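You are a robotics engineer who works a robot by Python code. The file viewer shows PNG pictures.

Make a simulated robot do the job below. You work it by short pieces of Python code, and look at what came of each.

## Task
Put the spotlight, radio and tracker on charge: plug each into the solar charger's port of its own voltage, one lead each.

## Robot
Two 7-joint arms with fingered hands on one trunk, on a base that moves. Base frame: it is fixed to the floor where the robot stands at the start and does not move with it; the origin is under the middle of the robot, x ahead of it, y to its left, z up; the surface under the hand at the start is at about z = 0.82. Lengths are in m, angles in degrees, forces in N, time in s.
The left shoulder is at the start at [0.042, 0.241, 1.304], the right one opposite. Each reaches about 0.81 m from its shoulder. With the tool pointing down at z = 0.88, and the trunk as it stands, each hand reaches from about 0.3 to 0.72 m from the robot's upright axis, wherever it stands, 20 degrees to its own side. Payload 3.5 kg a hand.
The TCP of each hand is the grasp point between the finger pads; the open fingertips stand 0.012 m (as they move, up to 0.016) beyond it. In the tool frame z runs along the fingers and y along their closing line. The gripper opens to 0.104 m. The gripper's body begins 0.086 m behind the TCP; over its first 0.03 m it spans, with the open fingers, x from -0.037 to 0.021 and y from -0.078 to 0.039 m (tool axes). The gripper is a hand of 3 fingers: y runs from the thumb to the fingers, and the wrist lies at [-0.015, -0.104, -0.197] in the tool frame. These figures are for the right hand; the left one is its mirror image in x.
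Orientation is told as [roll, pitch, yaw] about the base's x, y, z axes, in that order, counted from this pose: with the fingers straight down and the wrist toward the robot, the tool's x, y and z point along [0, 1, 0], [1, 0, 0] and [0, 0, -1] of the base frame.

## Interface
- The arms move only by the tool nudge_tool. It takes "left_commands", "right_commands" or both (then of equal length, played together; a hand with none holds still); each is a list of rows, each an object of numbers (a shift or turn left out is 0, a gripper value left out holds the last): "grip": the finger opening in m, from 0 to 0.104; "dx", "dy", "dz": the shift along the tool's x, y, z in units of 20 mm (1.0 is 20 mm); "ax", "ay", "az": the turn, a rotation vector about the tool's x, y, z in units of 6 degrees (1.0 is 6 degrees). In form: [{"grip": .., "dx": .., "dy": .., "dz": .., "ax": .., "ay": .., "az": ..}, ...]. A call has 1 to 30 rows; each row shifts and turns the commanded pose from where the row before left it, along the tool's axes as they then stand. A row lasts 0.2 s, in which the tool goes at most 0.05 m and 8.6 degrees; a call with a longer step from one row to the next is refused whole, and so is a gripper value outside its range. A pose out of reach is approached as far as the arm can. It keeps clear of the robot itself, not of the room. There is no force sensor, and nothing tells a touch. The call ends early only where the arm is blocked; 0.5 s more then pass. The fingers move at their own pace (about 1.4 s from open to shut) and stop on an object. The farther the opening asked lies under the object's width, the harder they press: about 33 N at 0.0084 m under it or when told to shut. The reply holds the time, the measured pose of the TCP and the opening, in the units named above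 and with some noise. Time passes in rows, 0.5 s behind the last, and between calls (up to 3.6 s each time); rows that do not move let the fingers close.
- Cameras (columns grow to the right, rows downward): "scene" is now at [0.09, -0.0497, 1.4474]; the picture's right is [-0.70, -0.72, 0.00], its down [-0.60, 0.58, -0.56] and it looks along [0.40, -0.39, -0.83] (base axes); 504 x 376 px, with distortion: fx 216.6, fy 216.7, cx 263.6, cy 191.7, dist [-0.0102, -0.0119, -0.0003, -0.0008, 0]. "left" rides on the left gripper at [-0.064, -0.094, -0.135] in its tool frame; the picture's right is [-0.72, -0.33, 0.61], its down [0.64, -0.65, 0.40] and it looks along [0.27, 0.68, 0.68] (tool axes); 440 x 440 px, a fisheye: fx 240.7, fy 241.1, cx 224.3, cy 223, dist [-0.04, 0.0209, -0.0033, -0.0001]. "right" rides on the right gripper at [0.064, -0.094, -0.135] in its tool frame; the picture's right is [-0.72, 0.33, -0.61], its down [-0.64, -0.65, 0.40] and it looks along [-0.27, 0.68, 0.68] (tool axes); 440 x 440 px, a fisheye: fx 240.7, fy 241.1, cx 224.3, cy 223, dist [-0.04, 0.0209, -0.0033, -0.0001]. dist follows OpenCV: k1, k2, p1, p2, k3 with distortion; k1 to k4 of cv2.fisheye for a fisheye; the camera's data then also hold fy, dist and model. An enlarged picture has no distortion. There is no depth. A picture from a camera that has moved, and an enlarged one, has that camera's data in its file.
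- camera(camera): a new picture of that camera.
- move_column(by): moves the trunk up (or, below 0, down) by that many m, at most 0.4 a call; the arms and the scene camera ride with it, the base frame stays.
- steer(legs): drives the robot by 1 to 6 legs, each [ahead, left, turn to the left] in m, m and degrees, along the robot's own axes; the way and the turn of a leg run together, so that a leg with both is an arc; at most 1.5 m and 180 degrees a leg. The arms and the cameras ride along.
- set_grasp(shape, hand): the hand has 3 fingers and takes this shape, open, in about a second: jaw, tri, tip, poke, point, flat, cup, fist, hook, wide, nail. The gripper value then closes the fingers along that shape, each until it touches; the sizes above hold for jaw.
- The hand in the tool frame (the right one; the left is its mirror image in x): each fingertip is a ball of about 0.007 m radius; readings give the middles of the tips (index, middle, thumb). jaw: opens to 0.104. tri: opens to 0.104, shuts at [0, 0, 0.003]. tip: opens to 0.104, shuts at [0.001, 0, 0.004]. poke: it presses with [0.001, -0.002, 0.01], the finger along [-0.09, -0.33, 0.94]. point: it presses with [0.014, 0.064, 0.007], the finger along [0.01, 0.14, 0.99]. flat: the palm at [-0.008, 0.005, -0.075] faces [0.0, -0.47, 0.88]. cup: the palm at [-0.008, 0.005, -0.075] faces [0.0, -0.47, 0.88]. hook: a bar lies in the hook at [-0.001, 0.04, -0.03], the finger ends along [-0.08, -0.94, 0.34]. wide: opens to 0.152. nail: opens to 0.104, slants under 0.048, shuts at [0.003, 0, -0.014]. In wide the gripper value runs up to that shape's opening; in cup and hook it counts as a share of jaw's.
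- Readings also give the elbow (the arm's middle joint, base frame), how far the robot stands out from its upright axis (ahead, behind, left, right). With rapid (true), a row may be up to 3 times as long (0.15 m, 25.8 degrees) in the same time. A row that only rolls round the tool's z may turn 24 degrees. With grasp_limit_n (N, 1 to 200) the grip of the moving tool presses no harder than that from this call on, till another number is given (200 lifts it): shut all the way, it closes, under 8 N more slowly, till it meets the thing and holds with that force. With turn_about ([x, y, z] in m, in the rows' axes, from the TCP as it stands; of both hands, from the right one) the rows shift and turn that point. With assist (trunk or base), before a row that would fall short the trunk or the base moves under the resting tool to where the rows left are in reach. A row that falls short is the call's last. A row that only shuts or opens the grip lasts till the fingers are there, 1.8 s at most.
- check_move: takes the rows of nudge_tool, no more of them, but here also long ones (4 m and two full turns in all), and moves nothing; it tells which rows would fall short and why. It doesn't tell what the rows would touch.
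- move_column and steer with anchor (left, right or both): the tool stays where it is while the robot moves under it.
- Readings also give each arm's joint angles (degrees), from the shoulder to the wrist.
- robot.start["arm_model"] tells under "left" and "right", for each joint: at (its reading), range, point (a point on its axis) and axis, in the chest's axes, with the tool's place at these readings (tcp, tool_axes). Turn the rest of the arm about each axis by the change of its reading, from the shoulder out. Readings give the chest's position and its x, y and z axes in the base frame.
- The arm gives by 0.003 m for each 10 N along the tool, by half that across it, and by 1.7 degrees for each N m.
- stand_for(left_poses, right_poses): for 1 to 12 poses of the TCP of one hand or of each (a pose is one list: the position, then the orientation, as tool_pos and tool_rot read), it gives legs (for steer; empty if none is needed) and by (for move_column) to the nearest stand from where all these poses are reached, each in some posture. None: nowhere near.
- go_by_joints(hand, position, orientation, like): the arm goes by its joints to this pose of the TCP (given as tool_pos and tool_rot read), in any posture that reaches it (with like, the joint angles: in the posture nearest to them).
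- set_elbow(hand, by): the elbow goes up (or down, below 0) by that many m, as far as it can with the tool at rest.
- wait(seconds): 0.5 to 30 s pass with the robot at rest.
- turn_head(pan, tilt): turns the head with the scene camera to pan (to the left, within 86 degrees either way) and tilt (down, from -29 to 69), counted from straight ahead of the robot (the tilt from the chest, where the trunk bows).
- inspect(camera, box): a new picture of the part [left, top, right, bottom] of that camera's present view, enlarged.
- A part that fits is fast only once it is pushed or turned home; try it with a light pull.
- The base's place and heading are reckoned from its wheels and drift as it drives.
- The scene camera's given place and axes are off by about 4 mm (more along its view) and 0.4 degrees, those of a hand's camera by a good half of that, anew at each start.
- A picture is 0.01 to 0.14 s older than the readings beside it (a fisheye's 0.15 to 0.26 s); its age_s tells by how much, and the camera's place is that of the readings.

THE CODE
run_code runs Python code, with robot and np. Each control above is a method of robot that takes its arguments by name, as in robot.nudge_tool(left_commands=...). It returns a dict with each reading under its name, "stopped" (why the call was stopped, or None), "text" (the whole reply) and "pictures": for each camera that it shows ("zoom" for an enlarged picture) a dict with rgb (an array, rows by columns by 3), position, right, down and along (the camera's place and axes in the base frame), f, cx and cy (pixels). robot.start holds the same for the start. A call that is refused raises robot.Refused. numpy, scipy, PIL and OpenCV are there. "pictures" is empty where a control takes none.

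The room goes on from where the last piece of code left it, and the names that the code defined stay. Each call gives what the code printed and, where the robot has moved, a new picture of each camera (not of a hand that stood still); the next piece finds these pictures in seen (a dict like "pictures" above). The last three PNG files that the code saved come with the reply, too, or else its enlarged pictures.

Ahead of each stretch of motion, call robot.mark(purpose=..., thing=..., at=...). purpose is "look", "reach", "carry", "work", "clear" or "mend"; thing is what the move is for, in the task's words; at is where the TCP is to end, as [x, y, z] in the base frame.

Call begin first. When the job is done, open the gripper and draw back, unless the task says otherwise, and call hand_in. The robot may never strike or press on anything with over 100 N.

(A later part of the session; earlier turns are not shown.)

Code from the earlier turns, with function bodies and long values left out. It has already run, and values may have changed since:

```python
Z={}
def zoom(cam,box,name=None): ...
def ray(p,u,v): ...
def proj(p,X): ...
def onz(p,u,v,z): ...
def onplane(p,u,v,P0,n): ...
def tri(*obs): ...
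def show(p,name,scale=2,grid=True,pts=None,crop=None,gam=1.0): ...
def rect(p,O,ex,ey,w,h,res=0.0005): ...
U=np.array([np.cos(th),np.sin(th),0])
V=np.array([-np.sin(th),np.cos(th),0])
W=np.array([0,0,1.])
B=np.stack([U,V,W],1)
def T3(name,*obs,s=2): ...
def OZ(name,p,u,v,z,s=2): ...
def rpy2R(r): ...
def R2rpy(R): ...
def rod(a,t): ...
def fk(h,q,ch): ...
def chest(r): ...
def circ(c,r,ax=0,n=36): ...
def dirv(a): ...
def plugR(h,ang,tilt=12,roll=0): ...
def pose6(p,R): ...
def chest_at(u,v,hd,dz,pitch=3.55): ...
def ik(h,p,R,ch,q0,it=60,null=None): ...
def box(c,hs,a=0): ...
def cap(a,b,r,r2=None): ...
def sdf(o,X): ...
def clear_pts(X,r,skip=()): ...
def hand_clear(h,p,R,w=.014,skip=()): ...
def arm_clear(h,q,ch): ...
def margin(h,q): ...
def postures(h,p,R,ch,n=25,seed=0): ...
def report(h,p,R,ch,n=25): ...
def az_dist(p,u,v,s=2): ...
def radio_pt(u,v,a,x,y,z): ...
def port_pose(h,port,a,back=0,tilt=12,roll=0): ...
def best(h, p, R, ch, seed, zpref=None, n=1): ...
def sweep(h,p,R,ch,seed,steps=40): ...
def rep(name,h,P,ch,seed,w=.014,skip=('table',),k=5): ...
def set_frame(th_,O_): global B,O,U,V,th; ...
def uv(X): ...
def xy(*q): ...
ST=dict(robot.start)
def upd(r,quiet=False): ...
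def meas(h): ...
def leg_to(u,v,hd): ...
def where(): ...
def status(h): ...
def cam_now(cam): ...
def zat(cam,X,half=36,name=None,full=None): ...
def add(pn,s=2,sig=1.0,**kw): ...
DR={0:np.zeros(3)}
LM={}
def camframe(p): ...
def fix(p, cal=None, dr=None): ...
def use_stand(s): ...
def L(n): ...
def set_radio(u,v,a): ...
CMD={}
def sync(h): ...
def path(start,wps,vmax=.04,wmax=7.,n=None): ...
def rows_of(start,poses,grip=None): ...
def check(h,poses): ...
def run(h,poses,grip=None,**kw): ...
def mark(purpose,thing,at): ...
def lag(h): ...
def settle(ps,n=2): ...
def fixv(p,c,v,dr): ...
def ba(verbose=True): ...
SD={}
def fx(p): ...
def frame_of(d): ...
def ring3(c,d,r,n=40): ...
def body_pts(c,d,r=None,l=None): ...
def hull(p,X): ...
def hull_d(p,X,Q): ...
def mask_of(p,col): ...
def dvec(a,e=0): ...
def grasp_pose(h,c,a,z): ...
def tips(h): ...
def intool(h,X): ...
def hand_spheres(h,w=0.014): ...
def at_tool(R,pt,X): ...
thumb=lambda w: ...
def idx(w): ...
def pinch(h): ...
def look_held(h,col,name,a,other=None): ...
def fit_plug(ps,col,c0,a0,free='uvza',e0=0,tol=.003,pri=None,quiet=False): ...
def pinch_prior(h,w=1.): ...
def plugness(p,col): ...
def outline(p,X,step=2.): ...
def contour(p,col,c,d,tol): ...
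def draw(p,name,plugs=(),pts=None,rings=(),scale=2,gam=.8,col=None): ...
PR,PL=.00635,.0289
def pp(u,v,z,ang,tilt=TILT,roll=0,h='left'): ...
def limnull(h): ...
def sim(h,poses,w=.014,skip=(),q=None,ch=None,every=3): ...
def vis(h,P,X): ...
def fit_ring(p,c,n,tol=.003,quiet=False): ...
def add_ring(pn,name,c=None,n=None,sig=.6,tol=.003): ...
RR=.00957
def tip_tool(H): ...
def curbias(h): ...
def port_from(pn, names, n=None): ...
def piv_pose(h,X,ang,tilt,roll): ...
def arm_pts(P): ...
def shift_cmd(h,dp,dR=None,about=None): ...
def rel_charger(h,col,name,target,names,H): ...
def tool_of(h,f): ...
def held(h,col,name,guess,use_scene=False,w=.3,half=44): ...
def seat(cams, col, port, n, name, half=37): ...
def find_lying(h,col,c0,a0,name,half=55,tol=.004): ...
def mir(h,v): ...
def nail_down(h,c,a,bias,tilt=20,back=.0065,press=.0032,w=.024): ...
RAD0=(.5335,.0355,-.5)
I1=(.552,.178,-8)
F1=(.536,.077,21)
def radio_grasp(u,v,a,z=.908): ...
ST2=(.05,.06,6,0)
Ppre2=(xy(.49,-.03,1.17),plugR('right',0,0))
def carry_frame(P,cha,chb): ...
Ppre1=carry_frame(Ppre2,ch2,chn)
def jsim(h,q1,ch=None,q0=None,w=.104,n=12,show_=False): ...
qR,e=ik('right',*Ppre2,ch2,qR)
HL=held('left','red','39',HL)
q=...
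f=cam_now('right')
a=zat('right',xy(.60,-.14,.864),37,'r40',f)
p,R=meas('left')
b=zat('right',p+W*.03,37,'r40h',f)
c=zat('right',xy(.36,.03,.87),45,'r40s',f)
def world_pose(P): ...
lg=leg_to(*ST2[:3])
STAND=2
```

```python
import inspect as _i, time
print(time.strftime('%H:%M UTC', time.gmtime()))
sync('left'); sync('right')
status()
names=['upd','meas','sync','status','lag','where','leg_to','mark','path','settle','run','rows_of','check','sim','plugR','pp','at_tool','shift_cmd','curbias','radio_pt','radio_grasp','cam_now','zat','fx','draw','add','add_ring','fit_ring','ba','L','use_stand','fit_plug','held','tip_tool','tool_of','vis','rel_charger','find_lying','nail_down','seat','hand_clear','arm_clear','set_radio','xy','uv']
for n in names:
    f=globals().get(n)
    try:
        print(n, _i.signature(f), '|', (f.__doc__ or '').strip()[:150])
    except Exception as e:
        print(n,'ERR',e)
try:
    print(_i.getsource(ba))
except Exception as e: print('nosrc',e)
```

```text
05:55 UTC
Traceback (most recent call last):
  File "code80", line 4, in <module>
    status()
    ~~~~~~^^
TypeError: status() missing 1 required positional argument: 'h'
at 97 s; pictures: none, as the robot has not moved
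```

```python
status('left'); status('right')
names=['upd','meas','sync','status','lag','where','leg_to','mark','path','settle','run','rows_of','check','sim','plugR','pp','at_tool','shift_cmd','curbias','radio_pt','radio_grasp','cam_now','zat','fx','draw','add','add_ring','fit_ring','ba','L','use_stand','fit_plug','held','tip_tool','tool_of','vis','rel_charger','find_lying','nail_down','seat','hand_clear','arm_clear','set_radio','xy','uv','tri','onz','onplane','proj','show','jsim','ik','fk','sweep','rep','postures','chest','chest_at','tips','intool','pinch','rod','dirv','dvec']
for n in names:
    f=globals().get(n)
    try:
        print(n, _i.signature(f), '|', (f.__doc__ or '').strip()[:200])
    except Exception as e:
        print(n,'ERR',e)
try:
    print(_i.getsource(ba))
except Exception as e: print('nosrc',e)
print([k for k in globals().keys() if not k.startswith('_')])
```

```text
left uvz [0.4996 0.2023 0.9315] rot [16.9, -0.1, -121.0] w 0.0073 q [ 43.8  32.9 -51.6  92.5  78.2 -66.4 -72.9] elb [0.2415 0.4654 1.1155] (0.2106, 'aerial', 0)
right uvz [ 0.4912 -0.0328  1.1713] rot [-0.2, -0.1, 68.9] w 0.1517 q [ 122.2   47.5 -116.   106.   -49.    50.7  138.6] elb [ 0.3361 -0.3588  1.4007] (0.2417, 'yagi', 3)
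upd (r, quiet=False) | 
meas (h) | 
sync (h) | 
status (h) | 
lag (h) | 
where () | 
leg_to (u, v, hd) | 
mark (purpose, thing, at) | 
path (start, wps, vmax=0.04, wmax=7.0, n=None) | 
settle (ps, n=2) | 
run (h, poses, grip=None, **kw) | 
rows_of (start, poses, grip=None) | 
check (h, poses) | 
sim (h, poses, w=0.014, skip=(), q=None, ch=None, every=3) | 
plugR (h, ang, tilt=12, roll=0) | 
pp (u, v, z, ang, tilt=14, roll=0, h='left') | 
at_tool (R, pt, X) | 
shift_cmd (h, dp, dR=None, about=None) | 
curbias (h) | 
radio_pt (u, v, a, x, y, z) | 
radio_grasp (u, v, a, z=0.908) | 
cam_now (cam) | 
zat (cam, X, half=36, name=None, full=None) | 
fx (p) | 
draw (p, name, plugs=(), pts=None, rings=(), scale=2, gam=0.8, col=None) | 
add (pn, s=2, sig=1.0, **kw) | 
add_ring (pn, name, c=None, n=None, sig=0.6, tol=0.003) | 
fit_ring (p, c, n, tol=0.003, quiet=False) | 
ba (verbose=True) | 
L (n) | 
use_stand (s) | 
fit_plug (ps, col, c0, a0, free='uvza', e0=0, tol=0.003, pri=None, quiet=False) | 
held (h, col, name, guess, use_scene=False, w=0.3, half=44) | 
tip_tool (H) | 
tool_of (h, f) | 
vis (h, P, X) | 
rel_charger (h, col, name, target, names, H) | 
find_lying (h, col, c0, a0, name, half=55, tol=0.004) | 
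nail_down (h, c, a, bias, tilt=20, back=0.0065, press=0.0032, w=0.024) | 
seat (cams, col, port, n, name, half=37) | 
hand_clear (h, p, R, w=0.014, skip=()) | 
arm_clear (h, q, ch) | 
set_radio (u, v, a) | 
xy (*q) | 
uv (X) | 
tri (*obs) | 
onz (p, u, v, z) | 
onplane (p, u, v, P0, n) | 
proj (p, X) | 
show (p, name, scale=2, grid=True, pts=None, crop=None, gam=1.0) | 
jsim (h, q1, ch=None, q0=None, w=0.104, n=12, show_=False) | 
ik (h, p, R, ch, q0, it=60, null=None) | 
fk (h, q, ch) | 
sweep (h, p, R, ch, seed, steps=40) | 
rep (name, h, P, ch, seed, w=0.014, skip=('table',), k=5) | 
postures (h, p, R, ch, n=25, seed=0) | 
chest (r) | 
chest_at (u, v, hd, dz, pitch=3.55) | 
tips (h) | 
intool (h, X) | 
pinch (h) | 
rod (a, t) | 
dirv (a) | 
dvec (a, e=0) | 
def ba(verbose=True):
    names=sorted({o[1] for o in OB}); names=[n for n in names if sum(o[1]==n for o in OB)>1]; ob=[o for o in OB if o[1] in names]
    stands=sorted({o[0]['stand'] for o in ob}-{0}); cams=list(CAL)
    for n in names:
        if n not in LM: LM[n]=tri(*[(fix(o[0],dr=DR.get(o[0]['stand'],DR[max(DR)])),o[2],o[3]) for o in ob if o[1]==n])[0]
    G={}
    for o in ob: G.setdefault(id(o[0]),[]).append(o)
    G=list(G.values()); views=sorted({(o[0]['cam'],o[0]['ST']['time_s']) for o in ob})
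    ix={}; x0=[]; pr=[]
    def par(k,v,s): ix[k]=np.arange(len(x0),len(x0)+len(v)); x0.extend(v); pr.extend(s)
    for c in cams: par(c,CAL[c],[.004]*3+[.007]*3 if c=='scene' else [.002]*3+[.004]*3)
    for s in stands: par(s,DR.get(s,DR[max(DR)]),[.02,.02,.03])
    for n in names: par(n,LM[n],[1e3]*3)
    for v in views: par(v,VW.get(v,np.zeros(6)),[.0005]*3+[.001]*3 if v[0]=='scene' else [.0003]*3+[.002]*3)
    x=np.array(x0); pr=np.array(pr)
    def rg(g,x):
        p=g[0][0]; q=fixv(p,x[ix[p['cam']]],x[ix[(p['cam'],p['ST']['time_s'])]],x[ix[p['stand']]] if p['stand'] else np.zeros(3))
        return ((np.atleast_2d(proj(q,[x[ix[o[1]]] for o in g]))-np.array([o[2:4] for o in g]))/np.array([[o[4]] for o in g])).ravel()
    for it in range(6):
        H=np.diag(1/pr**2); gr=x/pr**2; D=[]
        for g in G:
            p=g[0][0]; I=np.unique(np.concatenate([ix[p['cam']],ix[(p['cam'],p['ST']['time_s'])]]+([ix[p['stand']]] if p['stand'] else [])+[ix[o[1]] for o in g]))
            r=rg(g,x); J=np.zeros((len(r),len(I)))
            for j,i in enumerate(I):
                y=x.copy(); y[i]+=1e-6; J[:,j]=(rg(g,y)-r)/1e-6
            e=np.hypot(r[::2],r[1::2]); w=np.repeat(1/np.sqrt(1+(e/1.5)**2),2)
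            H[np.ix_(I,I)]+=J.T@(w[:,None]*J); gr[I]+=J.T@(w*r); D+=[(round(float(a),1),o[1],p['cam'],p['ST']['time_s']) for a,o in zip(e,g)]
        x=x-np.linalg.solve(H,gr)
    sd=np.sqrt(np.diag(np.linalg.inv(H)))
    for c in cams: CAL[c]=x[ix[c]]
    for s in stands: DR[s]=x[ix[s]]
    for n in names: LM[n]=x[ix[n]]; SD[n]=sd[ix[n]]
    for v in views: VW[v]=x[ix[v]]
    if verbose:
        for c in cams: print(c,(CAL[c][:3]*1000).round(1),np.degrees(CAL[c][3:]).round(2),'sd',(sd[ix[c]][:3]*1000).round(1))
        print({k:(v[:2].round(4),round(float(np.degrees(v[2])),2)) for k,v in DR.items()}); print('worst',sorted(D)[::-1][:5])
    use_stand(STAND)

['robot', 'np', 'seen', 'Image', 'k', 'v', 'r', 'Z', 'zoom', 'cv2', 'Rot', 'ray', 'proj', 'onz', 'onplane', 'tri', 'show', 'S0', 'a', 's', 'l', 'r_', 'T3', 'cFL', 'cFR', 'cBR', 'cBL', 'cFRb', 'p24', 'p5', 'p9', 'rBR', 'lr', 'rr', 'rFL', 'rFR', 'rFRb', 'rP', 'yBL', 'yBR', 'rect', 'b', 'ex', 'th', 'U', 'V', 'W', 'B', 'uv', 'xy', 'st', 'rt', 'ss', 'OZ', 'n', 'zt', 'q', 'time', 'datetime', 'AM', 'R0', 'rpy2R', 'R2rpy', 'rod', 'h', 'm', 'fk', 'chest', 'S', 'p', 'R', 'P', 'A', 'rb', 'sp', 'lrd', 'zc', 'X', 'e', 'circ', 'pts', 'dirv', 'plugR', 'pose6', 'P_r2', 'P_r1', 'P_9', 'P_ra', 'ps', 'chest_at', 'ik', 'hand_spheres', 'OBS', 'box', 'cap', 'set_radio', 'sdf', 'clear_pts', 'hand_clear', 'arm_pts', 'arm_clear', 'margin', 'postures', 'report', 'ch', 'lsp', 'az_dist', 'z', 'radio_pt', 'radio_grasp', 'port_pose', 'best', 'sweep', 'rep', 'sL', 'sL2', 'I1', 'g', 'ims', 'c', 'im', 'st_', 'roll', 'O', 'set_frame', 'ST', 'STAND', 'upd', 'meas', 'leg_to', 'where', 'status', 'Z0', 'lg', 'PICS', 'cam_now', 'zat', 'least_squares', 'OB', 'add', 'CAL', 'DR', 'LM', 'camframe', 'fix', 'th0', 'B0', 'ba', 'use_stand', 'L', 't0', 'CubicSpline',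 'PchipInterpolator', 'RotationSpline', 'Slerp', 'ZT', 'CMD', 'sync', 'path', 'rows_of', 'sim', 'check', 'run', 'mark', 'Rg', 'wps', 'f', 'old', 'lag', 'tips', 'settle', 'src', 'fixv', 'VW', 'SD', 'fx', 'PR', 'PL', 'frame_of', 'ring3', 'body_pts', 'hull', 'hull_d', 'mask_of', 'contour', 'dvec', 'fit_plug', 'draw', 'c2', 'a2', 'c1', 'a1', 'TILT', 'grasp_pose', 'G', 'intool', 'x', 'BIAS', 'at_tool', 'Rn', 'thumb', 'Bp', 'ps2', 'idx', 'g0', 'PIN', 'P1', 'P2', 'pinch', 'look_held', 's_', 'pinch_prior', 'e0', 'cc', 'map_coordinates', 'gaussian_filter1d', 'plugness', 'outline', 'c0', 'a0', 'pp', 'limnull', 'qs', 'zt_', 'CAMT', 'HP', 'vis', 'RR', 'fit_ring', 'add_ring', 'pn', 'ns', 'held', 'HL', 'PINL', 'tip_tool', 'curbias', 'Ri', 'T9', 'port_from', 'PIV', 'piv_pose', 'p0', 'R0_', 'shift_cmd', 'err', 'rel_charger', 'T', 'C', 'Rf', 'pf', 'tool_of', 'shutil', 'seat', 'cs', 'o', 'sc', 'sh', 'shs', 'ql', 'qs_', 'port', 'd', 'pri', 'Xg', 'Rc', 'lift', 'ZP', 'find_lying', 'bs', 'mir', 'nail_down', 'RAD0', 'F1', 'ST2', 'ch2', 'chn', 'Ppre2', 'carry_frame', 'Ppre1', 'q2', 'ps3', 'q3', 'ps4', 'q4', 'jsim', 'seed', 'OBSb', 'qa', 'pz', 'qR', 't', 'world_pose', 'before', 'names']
at 97 s; pictures: none, as the robot has not moved
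```

```python
for c in ('scene','right','left'):
    f=cam_now(c); f['cam']=c; f['stand']=STAND; f['ST']=dict(ST); Z['full2'+c]=f
    pts=np.array([xy(L(k)) for k in LM])
    draw(fx(f),{'scene':'a','right':'b','left':'c'}[c],pts=pts,scale=2,gam=.8)
for k in LM: print(k,L(k).round(4),(SD[k]*1000).round(1), proj(fx(Z['full2scene']),xy(L(k))).round(0), proj(fx(Z['full2right']),xy(L(k))).round(0))
```

```text
b1 [ 0.6152 -0.272   0.8297] [1.1 0.9 1.7] [382. 223.] [117. 440.]
b2 [ 0.6459 -0.297   0.8295] [1.3 1.  2.1] [387. 216.] [127. 454.]
kL [0.5711 0.0348 0.9457] [0.8 0.7 1.3] [295. 203.] [186. 299.]
kR [ 0.5703 -0.0002  0.9462] [0.7 0.7 1.2] [307. 204.] [178. 315.]
mast [ 0.4054 -0.2673  1.0896] [0.9 0.9 1.4] [458. 242.] [-25. 437.]
p24 [ 0.6173 -0.0633  0.8639] [0.9 0.7 1.2] [322. 210.] [165. 358.]
p5 [ 0.6169 -0.1251  0.8638] [0.9 0.8 1.4] [341. 212.] [152. 384.]
p9 [ 0.6163 -0.1871  0.8638] [1.  0.9 1.5] [360. 214.] [139. 411.]
pR [0.4742 0.0364 0.8634] [0.9 0.9 1.9] [290. 245.] [127. 276.]
pT [ 0.3235 -0.2625  0.8629] [1. 1. 2.] [407. 315.] [-22. 352.]
r1 [0.7172 0.1437 0.8276] [0.8 0.9 1.2] [265. 188.] [225. 301.]
scr [ 0.6762 -0.2372  0.8292] [ 8.4  1.7 12.3] [368. 208.] [150. 436.]
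w1 [ 0.6667 -0.397   0.8279] [1.8 1.7 2.8] [414. 215.] [120. 490.]
w2 [ 0.6821 -0.4344  0.8275] [1.9 1.9 3. ] [424. 213.] [121. 503.]
wBL [0.5349 0.0589 0.9336] [0.7 0.7 1.2] [286. 214.] [172. 278.]
wBR [ 0.5341 -0.0137  0.9337] [0.7 0.7 1.2] [311. 217.] [153. 311.]
wFL [0.4875 0.059  0.9342] [0.7 0.7 1.3] [285. 228.] [151. 261.]
wFR [ 0.4868 -0.0133  0.9337] [0.7 0.7 1.2] [311. 231.] [130. 295.]
r2 [0.7078 0.1036 0.827 ] [0.9 1.  1.4] [276. 192.] [217. 313.]
at 97 s; pictures: a.png, b.png, c.png
```

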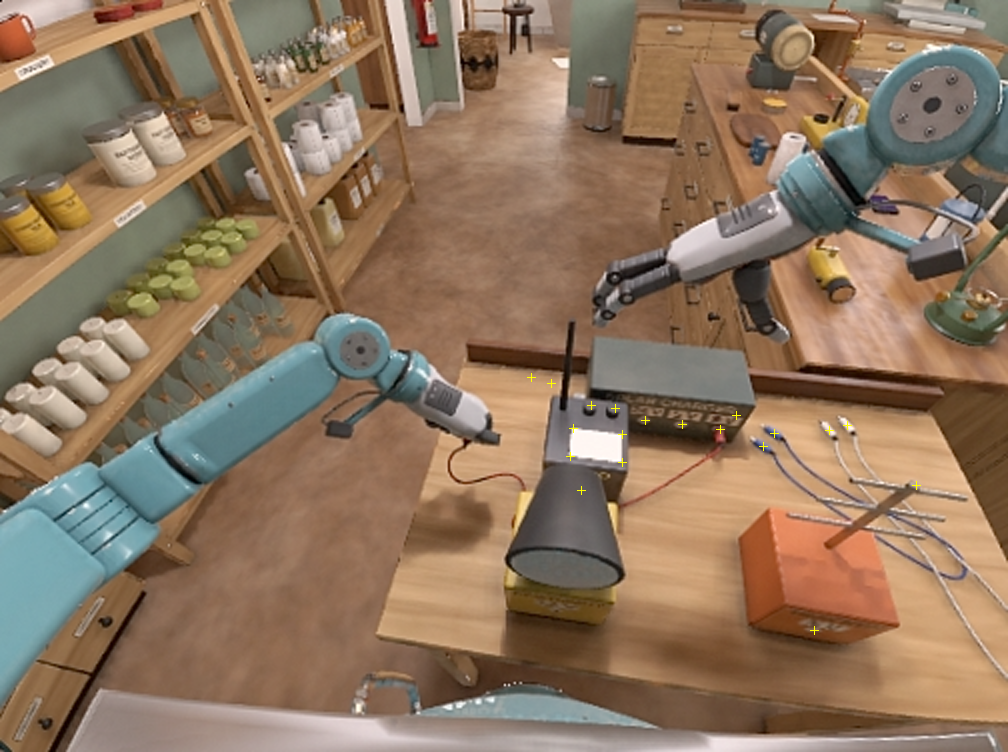

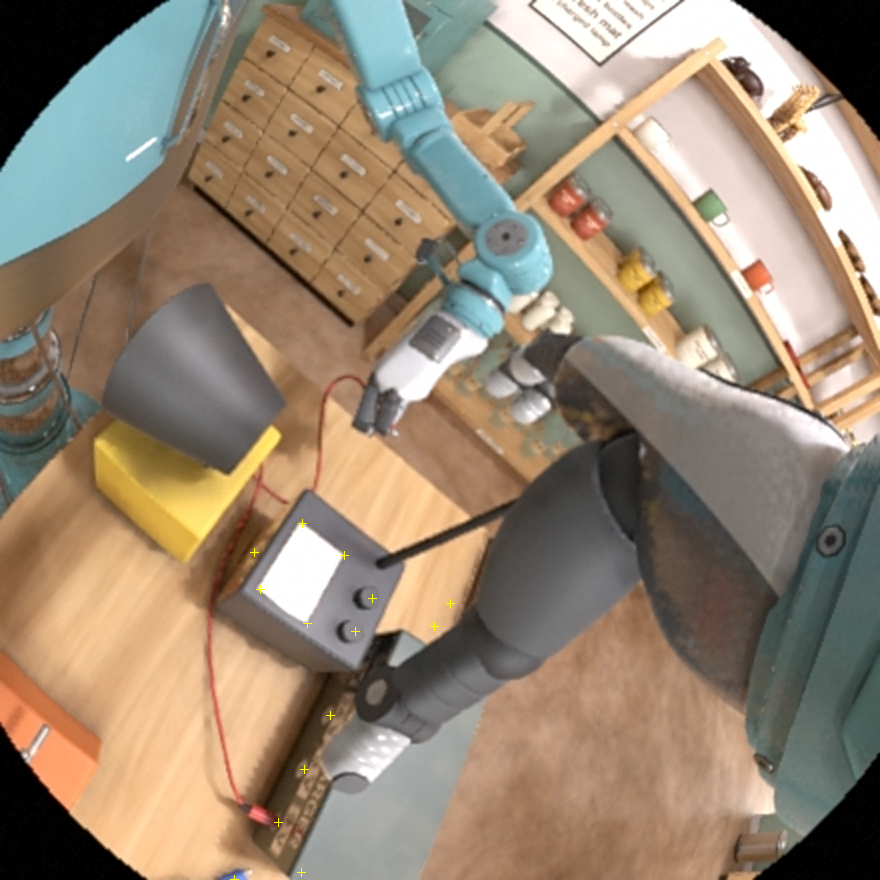

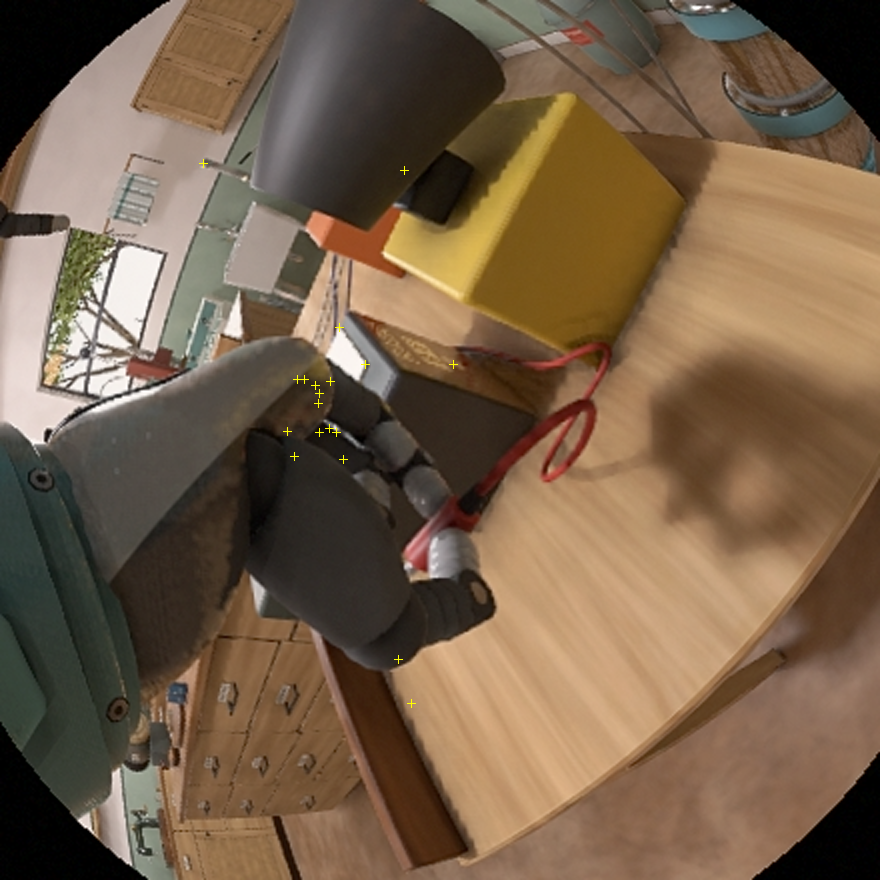

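```python
cR=xy(0.53,0.025,0.934)
Z['s2top']=zat('scene',cR,32,'s2top'); Z['r2top']=zat('right',cR,45,'r2top'); Z['l2R']=zat('left',xy(L('pR')),37,'l2R')
nm=['wBL','wBR','wFL','wFR','kL','kR']
draw(fx(Z['s2top']),'a',pts=np.array([xy(L(k)) for k in nm]),gam=1.3)
draw(fx(Z['r2top']),'b',pts=np.array([xy(L(k)) for k in nm]),gam=1.3)
draw(fx(Z['l2R']),'c',rings=[(xy(L('pR')),U,RR)],gam=.7)
for k in nm: print(k,((proj(fx(Z['s2top']),xy(L(k)))+.5)*2-.5).round(0),((proj(fx(Z['r2top']),xy(L(k)))+.5)*2-.5).round(0))
print(Z['s2top']['rgb'].shape,Z['r2top']['rgb'].shape)
```

```text
wBL [383. 364.] [586. 267.]
wBR [675. 400.] [402. 580.]
wFL [369. 526.] [408. 136.]
wFR [674. 566.] [192. 441.]
kL [491. 232.] [696. 447.]
kR [629. 248.] [616. 604.]
(376, 504, 3) (440, 440, 3)
at 97 s; pictures: a.png, b.png, c.png
```

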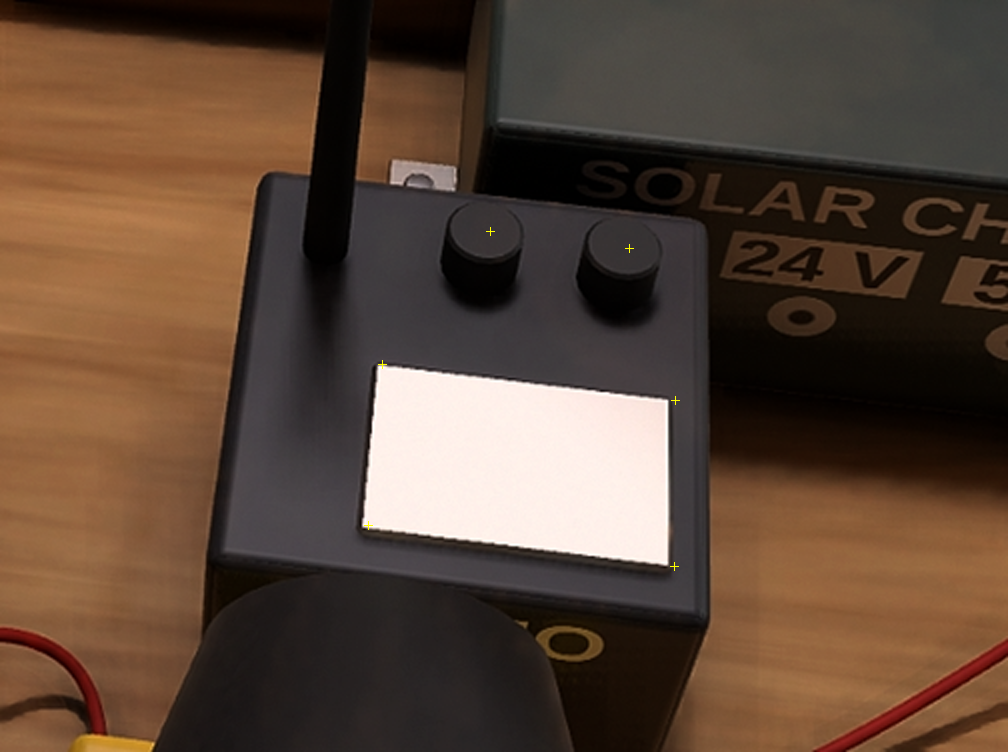

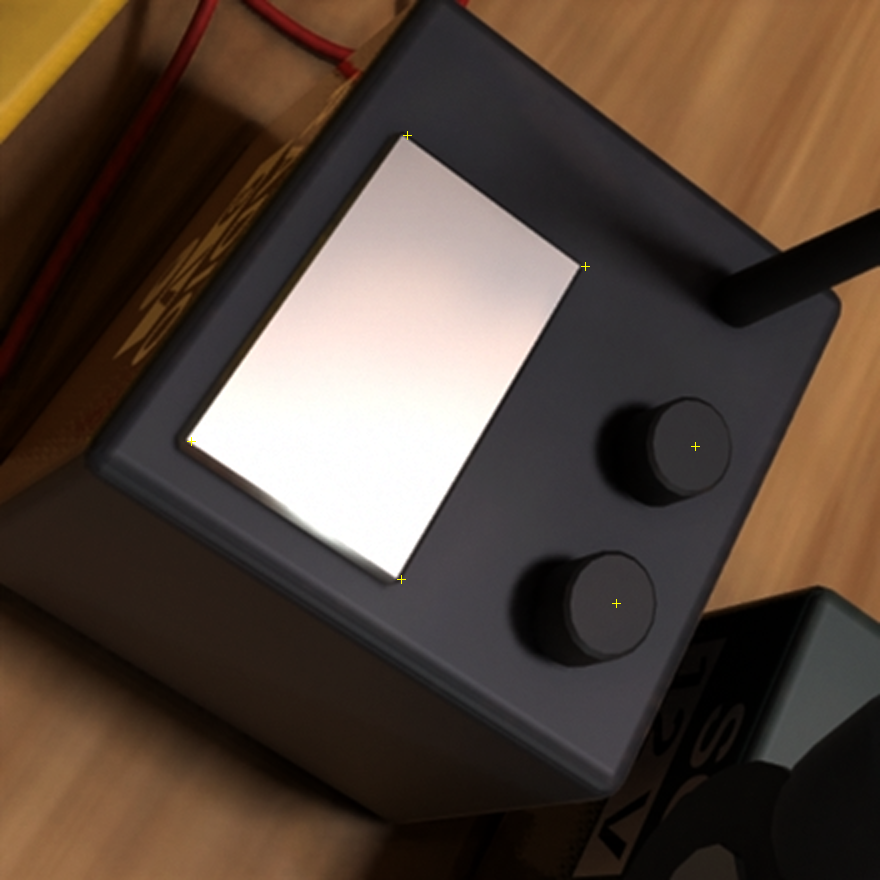

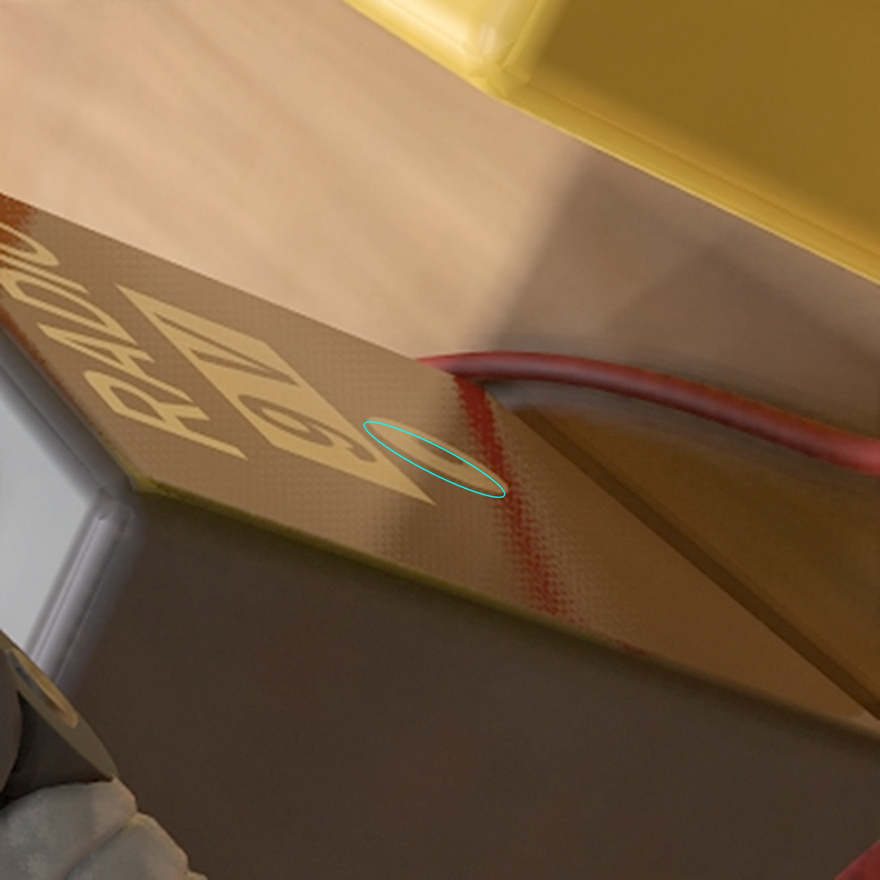

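```python
add('s2top',wBL=(377,365),wBR=(669,400),wFL=(362,527),wFR=(668,566),kL=(483,233),kR=(622,249))
add('r2top',wBL=(583,266),wBR=(398,580),wFL=(405,135),wFR=(187,441),kL=(689,447),kR=(610,603))
add('l2R',sig=1.5,pR=(440,455))
Z['s2p']=zat('scene',xy(L('p5')),32,'s2p')
for k in ('p24','p5'): add_ring('s2p',k)
Z['s2m']=zat('scene',xy(L('mast')),32,'s2m'); draw(fx(Z['s2m']),'a',pts=np.array([xy(L('mast'))]))
ba(); where(); status('left'); status('right')
print('I1',I1,'F1',F1,'RAD0',RAD0)
draw(fx(Z['s2p']),'b',rings=[(xy(L(k)),U,RR) for k in ('p24','p5','p9')],gam=.7)
print(ST.keys())
```

```text
ring [ 0.6173 -0.0617  0.8631] r 9.55 mad 0.055 90
ring [ 0.6169 -0.1235  0.8632] r 9.64 mad 0.073 90
scene [-0.8 -2.  -3.9] [ 0.23 -0.15 -0.43] sd [1.2 1.2 1.3]
left [-0.6 -0.7 -0.5] [0.02 0.01 0.08] sd [0.6 0.7 1.1]
right [-1.6  0.9 -0.6] [-0.04  0.14 -0.12] sd [0.8 0.6 1.2]
{0: (array([0., 0.]), 0.0), 1: (array([-0.0021,  0.0005]), 0.05), 2: (array([-0.0019,  0.0002]), 0.03)}
worst [(3.1, 'kR', 'right', 0.0), (2.8, 'kR', 'left', 4.7), (2.6, 'kL', 'right', 0.0), (2.2, 'kL', 'left', 4.7), (1.8, 'r1', 'left', 4.7)]
base [0.0556 0.064 ] 5.4 chest z 1.3073
left uvz [0.5    0.2016 0.9315] rot [16.9, -0.1, -121.0] w 0.0073 q [ 43.8  32.9 -51.6  92.5  78.2 -66.4 -72.9] elb [0.2419 0.4647 1.1155] (0.2098, 'aerial', 0)
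right uvz [ 0.4917 -0.0335  1.1713] rot [-0.2, -0.1, 68.9] w 0.1517 q [ 122.2   47.5 -116.   106.   -49.    50.7  138.6] elb [ 0.3366 -0.3595  1.4007] (0.2417, 'yagi', 3)
I1 (0.552, 0.178, -8) F1 (0.536, 0.077, 21) RAD0 (0.5335, 0.0355, -0.5)
dict_keys(['stopped', 'text', 'time_s', 'left_tool_pos', 'left_tool_rot', 'left_gripper_width', 'left_shape', 'left_fingertips', 'left_joint angles', 'left_elbow', 'right_tool_pos', 'right_tool_rot', 'right_gripper_width', 'right_shape', 'right_fingertips', 'right_joint angles', 'right_elbow', 'trunk travel left (down, up)', 'robot x, y, heading', 'stands out', 'chest position', 'chest axes', 'head pan, tilt', 'pictures', 'arm_model', "left joints allow a turn about the tool's z of"])
at 97 s; pictures: a.png, b.png
```

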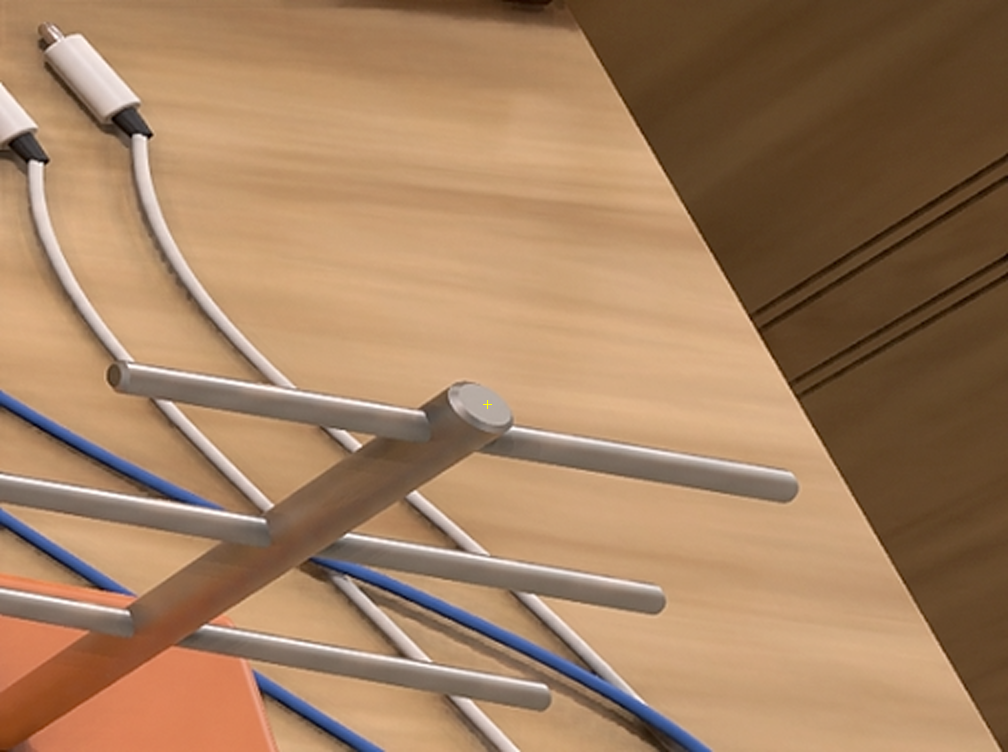

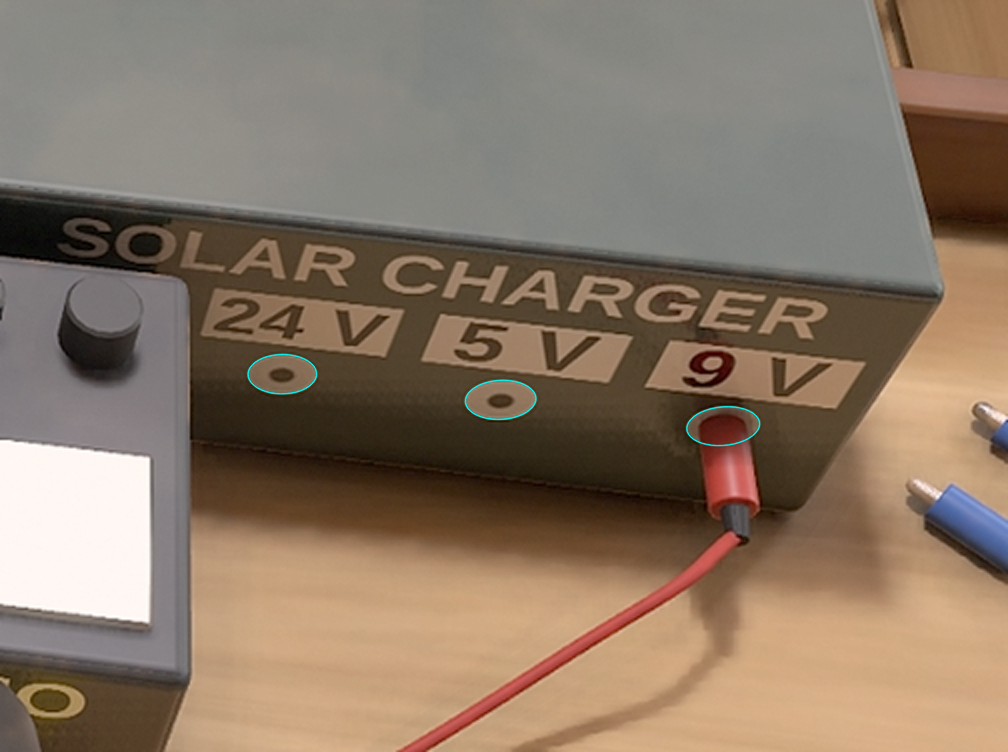

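```python
sync('left'); sync('right')
print(np.round(ST['right_fingertips'],4), np.round(ST['left_fingertips'],4))
def pad(a,n): return list(a)+[a[-1]]*(n-len(a))
def run2(pl,pr,gl=None,gr=None,**kw):
    n=max(len(pl),len(pr)); pl=pad(pl,n); pr=pad(pr,n)
    G=lambda g:(pad(g,n) if isinstance(g,(list,np.ndarray)) else [g]*n)
    gl=G(gl); gr=G(gr)
    for k in range(0,n,30):
        r=upd(robot.nudge_tool(left_commands=rows_of(CMD['left'],pl[k:k+30],gl[k:k+30]),right_commands=rows_of(CMD['right'],pr[k:k+30],gr[k:k+30]),**kw))
        if r['stopped']: sync('left'); sync('right'); status('left'); status('right'); return r
        CMD['left']=pl[k:k+30][-1]; CMD['right']=pr[k:k+30][-1]
    for h in('left','right'): status(h); lag(h)
    return r
G0=radio_grasp(*RAD0)
psR=path(CMD['right'],[(G0[0]+W*.16-U*.018-V*.01,G0[1]),(G0[0]+W*.085-U*.003,G0[1]),(G0[0]+W*.045,G0[1])],vmax=.035)
qR=sim('right',psR,.152,every=2)
psR2=path(psR[-1],[G0],vmax=.015); qR2=sim('right',psR2,.152,q=qR,every=1)
HLt=tip_tool(HL); print('tip in tool',HLt,'tip now',uv(meas('left')[0]+meas('left')[1]@HLt))
RL=plugR('left',-8,14.5); portI=radio_pt(*I1,-.0593,.0009,.8634); print('port at I1',uv(portI))
PLw=at_tool(RL,HLt,portI-dirv(-8)*.055+W*.02)
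psL=path(CMD['left'],[PLw],vmax=.02); qL=sim('left',psL,every=2)
check('right',psR+psR2); check('left',psL)
```

```text
[[ 0.0058  0.0818 -0.0134]
 [-0.0113  0.0838 -0.0129]
 [-0.0004 -0.0841 -0.0148]] [[-0.0026  0.01   -0.0138]
 [ 0.009  -0.0019 -0.0584]
 [-0.0018 -0.0127 -0.014 ]]
0 [ 0.493 -0.027  1.164] [ 121.   46. -116.  106.  -50.   49.  139.] e 0.0 elb [ 0.34 -0.35  1.4 ] (0.0727, 'aerial', 4) (0.2366, 'yagi', 3)
2 [0.501 0.009 1.113] [ 115.   39. -118.  103.  -53.   41.  140.] e 0.0 elb [ 0.37 -0.32  1.39] (0.0465, 'aerial', 4) (0.202, 'yagi', 3)
4 [0.512 0.028 1.055] [ 107.   34. -120.   98.  -55.   36.  138.] e 0.0 elb [ 0.39 -0.3   1.36] (0.0332, 'aerial', 7) (0.163, 'yagi', 4)
6 [0.524 0.036 0.994] [  99.   30. -120.   91.  -56.   32.  133.] e 0.0 elb [ 0.4  -0.28  1.32] (0.0179, 'aerial', 7) (0.1219, 'yagi', 5)
8 [0.528 0.036 0.953] [  93.   28. -119.   86.  -56.   31.  129.] e 0.0 elb [ 0.4  -0.27  1.29] (0.0148, 'aerial', 7) (0.0924, 'yagi', 5)
rows 9 worst hand (0.0148, 'aerial', 7, 8) arm (0.0924, 'yagi', 5, 8) err 0.0 margin 27
0 [0.528 0.036 0.949] [  92.   28. -119.   85.  -56.   30.  128.] e 0.0 elb [ 0.4  -0.27  1.28] (0.0148, 'aerial', 7) (0.0895, 'yagi', 5)
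1 [0.528 0.036 0.937] [  90.   28. -119.   84.  -56.   30.  127.] e 0.0 elb [ 0.4  -0.27  1.28] (0.0148, 'aerial', 7) (0.0811, 'yagi', 5)
2 [0.528 0.036 0.924] [  88.   27. -119.   82.  -56.   29.  126.] e 0.0 elb [ 0.4  -0.26  1.27] (0.0135, 'radio', 9) (0.0725, 'yagi', 6)
3 [0.528 0.036 0.912] [  86.   27. -118.   81.  -56.   29.  125.] e 0.0 elb [ 0.4  -0.26  1.26] (0.0088, 'radio', 9) (0.0634, 'yagi', 6)
4 [0.528 0.036 0.908] [  86.   27. -118.   80.  -56.   29.  124.] e 0.0 elb [ 0.4  -0.26  1.26] (0.0086, 'radio', 9) (0.0604, 'yagi', 6)
rows 5 worst hand (0.0086, 'radio', 9, 4) arm (0.0604, 'yagi', 6, 4) err 0.0 margin 28
tip in tool [ 0.0232 -0.0016 -0.0076] tip now [0.52   0.1996 0.9455]
port at I1 [0.4934 0.1871 0.8634]
0 [0.495 0.201 0.928] [ 43.  33. -52.  93.  78. -66. -73.] e 0.0 elb [0.24 0.47 1.11] (0.0577, 'spot', 2) (0.2115, 'aerial', 0)
2 [0.466 0.199 0.906] [ 38.  36. -53.  98.  75. -63. -70.] e 0.0 elb [0.22 0.48 1.1 ] (0.0307, 'spot', 2) (0.1978, 'lamp', 0)
4 [0.438 0.197 0.885] [ 34.  37. -54. 101.  72. -60. -68.] e 0.0 elb [0.2  0.48 1.1 ] (0.0218, 'spot', 2) (0.1863, 'lamp', 0)
6 [0.418 0.196 0.87 ] [ 31.  38. -55. 103.  70. -58. -66.] e 0.0 elb [0.19 0.48 1.09] (0.0202, 'spot', 2) (0.177, 'lamp', 0)
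rows 7 worst hand (0.0202, 'spot', 2, 6) arm (0.177, 'lamp', 0, 6) err 0.0 margin 41
check: every row is in reach
check: every row is in reach
at 97 s; pictures: scene
```

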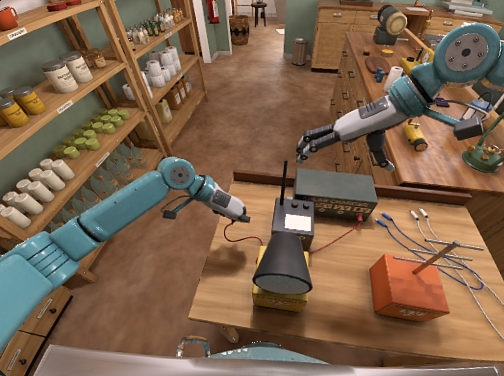

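```python
psR=path(CMD['right'],[(G0[0]+W*.16-U*.018-V*.01,G0[1]),(G0[0]+W*.085-U*.003,G0[1]),(G0[0]+W*.045,G0[1])],vmax=.035,n=9)
# one flowing descent, slower over the last stretch
psR=psR[:-1]+[(G0[0]+W*z,G0[1]) for z in (.036,.022,.011,.004,0)]
print([round(uv(p)[2],3) for p,R in psR]); sim('right',psR,.152,every=0)
psL=path(CMD['left'],[PLw],vmax=.015)
mark('reach','radio',G0[0])
r=run2(settle(psL),settle(psR))
```

```text
[np.float64(1.164), np.float64(1.139), np.float64(1.113), np.float64(1.085), np.float64(1.055), np.float64(1.025), np.float64(0.994), np.float64(0.963), np.float64(0.944), np.float64(0.93), np.float64(0.919), np.float64(0.912), np.float64(0.908)]
rows 13 worst hand (0.0086, 'radio', 9, 12) arm (0.0604, 'yagi', 6, 12) err 0.0 margin 27
left uvz [0.4181 0.1963 0.872 ] rot [14.5, -0.2, -118.3] w 0.0073 q [ 30.7  38.5 -54.2 103.6  69.7 -57.9 -66. ] elb [0.1843 0.486  1.0903] (0.1776, 'lamp', 0)
  lag uvz mm [-0.2  0.3  1.8] deg [-0.2   0.03  0.13]
right uvz [0.5286 0.0341 0.9078] rot [0.1, 0.3, 68.9] w 0.1517 q [  85.9   26.6 -118.3   80.1  -56.    29.2  124.5] elb [ 0.403  -0.2612  1.2548] (0.0607, 'yagi', 6)
  lag uvz mm [ 1.1 -1.5 -0.2] deg [-0.3   0.1  -0.17]
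at 100 s; pictures: scene, right, left
```

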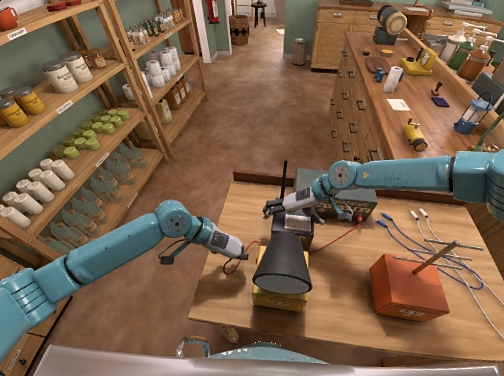

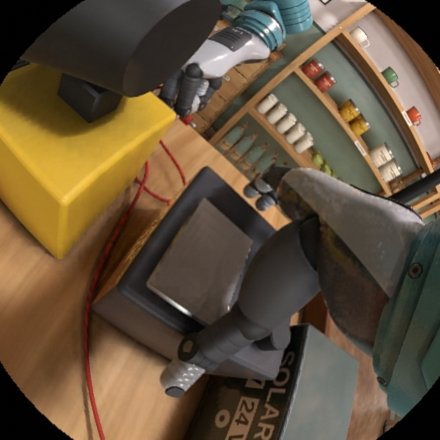

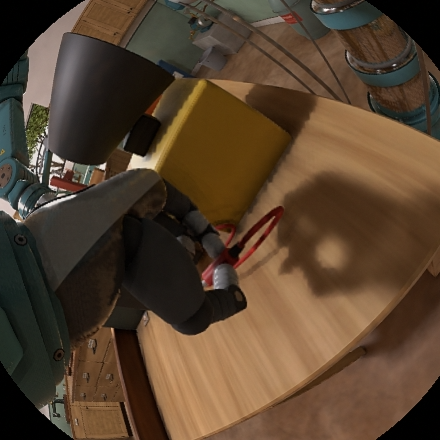

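```python
f=cam_now('scene'); p=zat('scene',xy(.45,.16,.85),42,'sc_cab',f); 
sweepR=np.array([radio_pt(*I1,x,y,.821) for x in(-.06,.06) for y in(-.06,.06)]+[radio_pt(*RAD0,x,y,.821) for x in(-.06,.06) for y in(-.06,.06)])
draw(fx(p),'a',pts=sweepR,gam=.7)
p2=zat('right',xy(.46,.11,.83),60,'r_cab'); draw(fx(p2),'b',pts=sweepR,gam=.7)
p3=zat('left',xy(.42,.16,.84),70,'l_cab'); draw(fx(p3),'c',pts=sweepR,gam=.7)
```

```text
at 100 s; pictures: a.png, b.png, c.png
```

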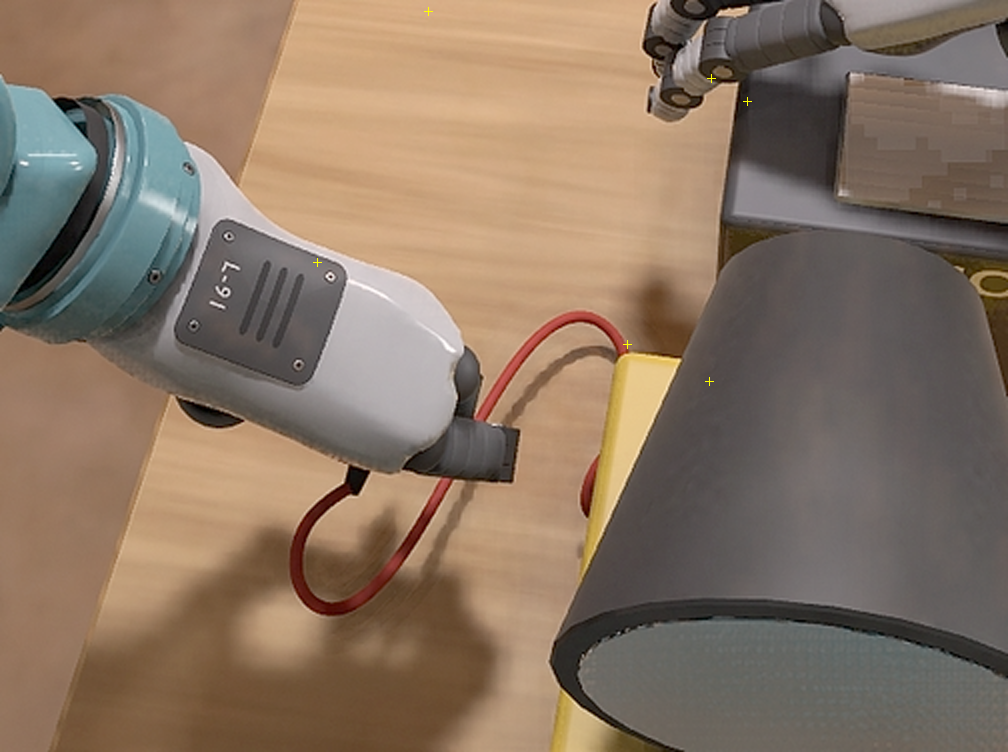

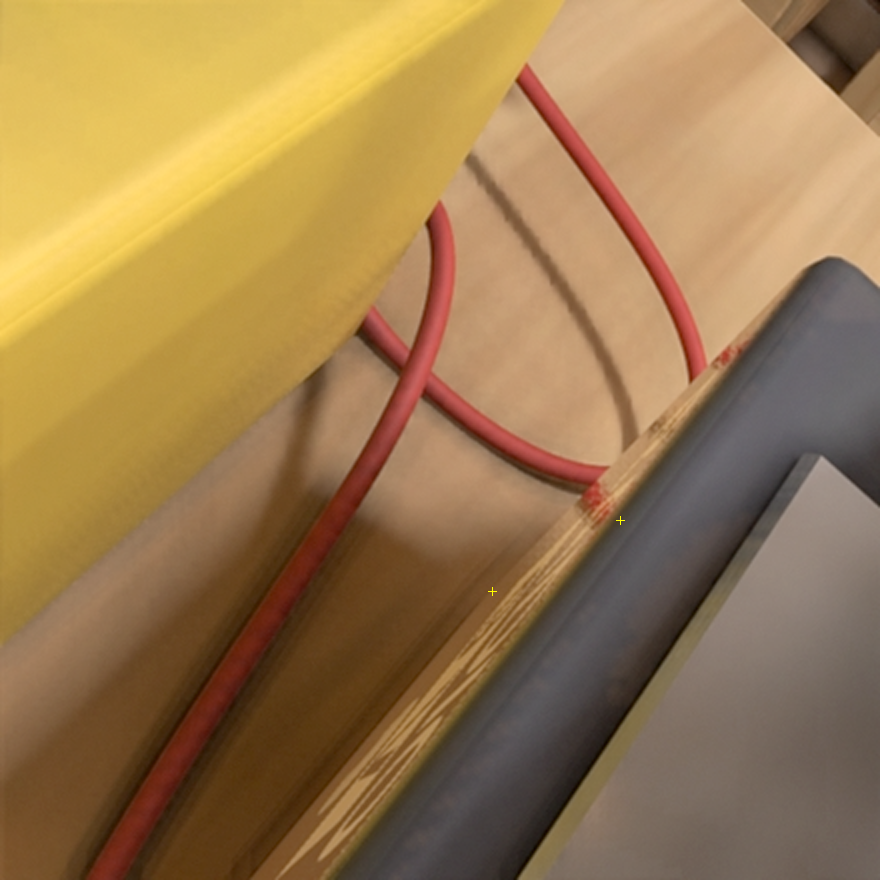

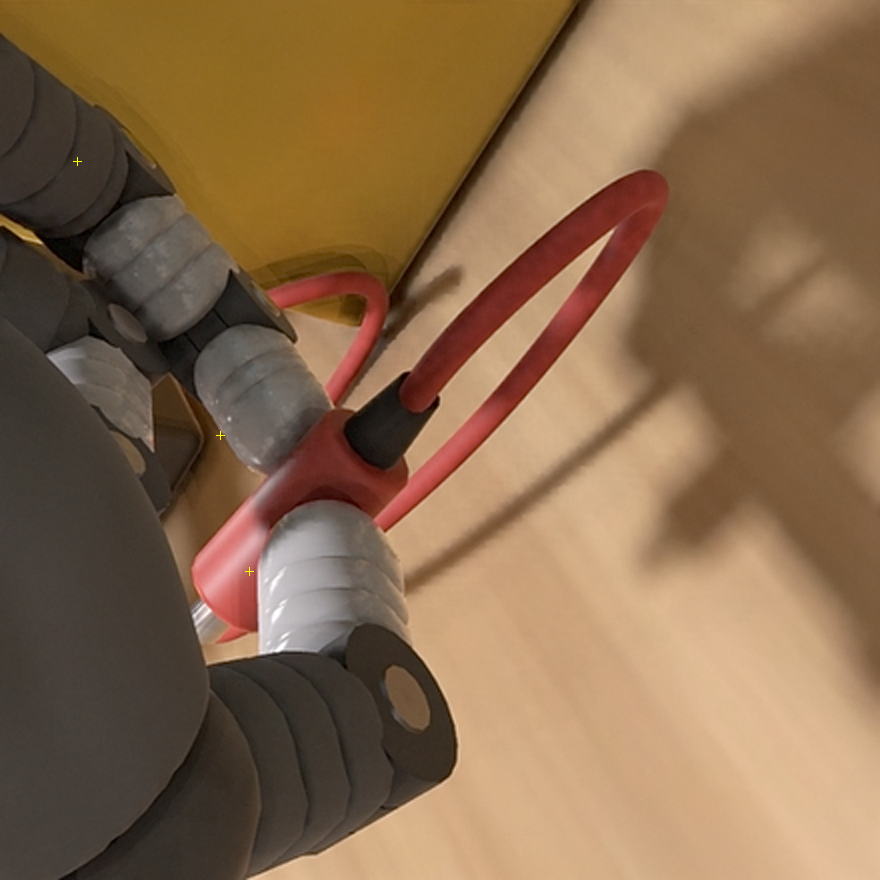

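```python
mark('reach','radio',G0[0])
r=run('right',[CMD['right']]*2,grip=0.105,grasp_limit_n=30)
print(r['text'][:700]); print(np.round(ST['right_fingertips'],4)); print(uv(tips('right')).round(4))
cR=xy(0.53,0.025,0.934)
p=zat('scene',cR,42,'s_g'); draw(fx(p),'a',pts=np.array([xy(L(k)) for k in nm]),gam=.8)
p=zat('right',xy(.52,.03,.92),110,'r_g'); draw(fx(p),'b',pts=np.array([xy(L(k)) for k in nm]),gam=.7)
```

```text
right uvz [0.5274 0.0363 0.908 ] rot [0.1, 0.5, 68.9] w 0.1382 q [  86.3   26.3 -118.6   80.2  -56.2   29.   125.1] elb [ 0.404  -0.2607  1.2548] (0.0628, 'yagi', 6)
  lag uvz mm [-0.1  0.7  0. ] deg [-0.5   0.11 -0.17]
time_s: 100.9
left_tool_pos: [0.4622, 0.0381, 0.8719]
left_tool_rot: [14.5, -0.2, -118.3]
left_gripper_width: 0.0073
left_shape: nail
left_fingertips: [[-0.0026, 0.01, -0.0138], [0.0089, -0.002, -0.0581], [-0.0017, -0.0113, -0.0155]]
left_joint angles: [30.7, 38.5, -54.2, 103.6, 69.7, -57.9, -66.0]
left_elbow: [0.3443, 0.3909, 1.0903]
right_tool_pos: [0.5088, -0.1503, 0.908]
right_tool_rot: [0.1, 0.5, 68.9]
right_gripper_width: 0.1382
right_shape: wide
right_fingertips: [[0.0054, 0.0686, -0.003], [-0.0114, 0.0692, -0.0025], [0.0009, -0.0818, -0.0131]]
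right_joint angles: [86.3, 26.3, -118.6, 80.2, -56.2, 29.0, 125.1]
right_elbow: [0.2895, -0.3855, 1.2548]
right joints allow a turn about the 
[[ 0.0054  0.0686 -0.003 ]
 [-0.0114  0.0692 -0.0025]
 [ 0.0009 -0.0818 -0.0131]]
[[ 0.5228  0.105   0.9104]
 [ 0.5396  0.1054  0.9099]
 [ 0.5255 -0.0454  0.9218]]
at 101 s; pictures: scene, right, a.png, b.png
```

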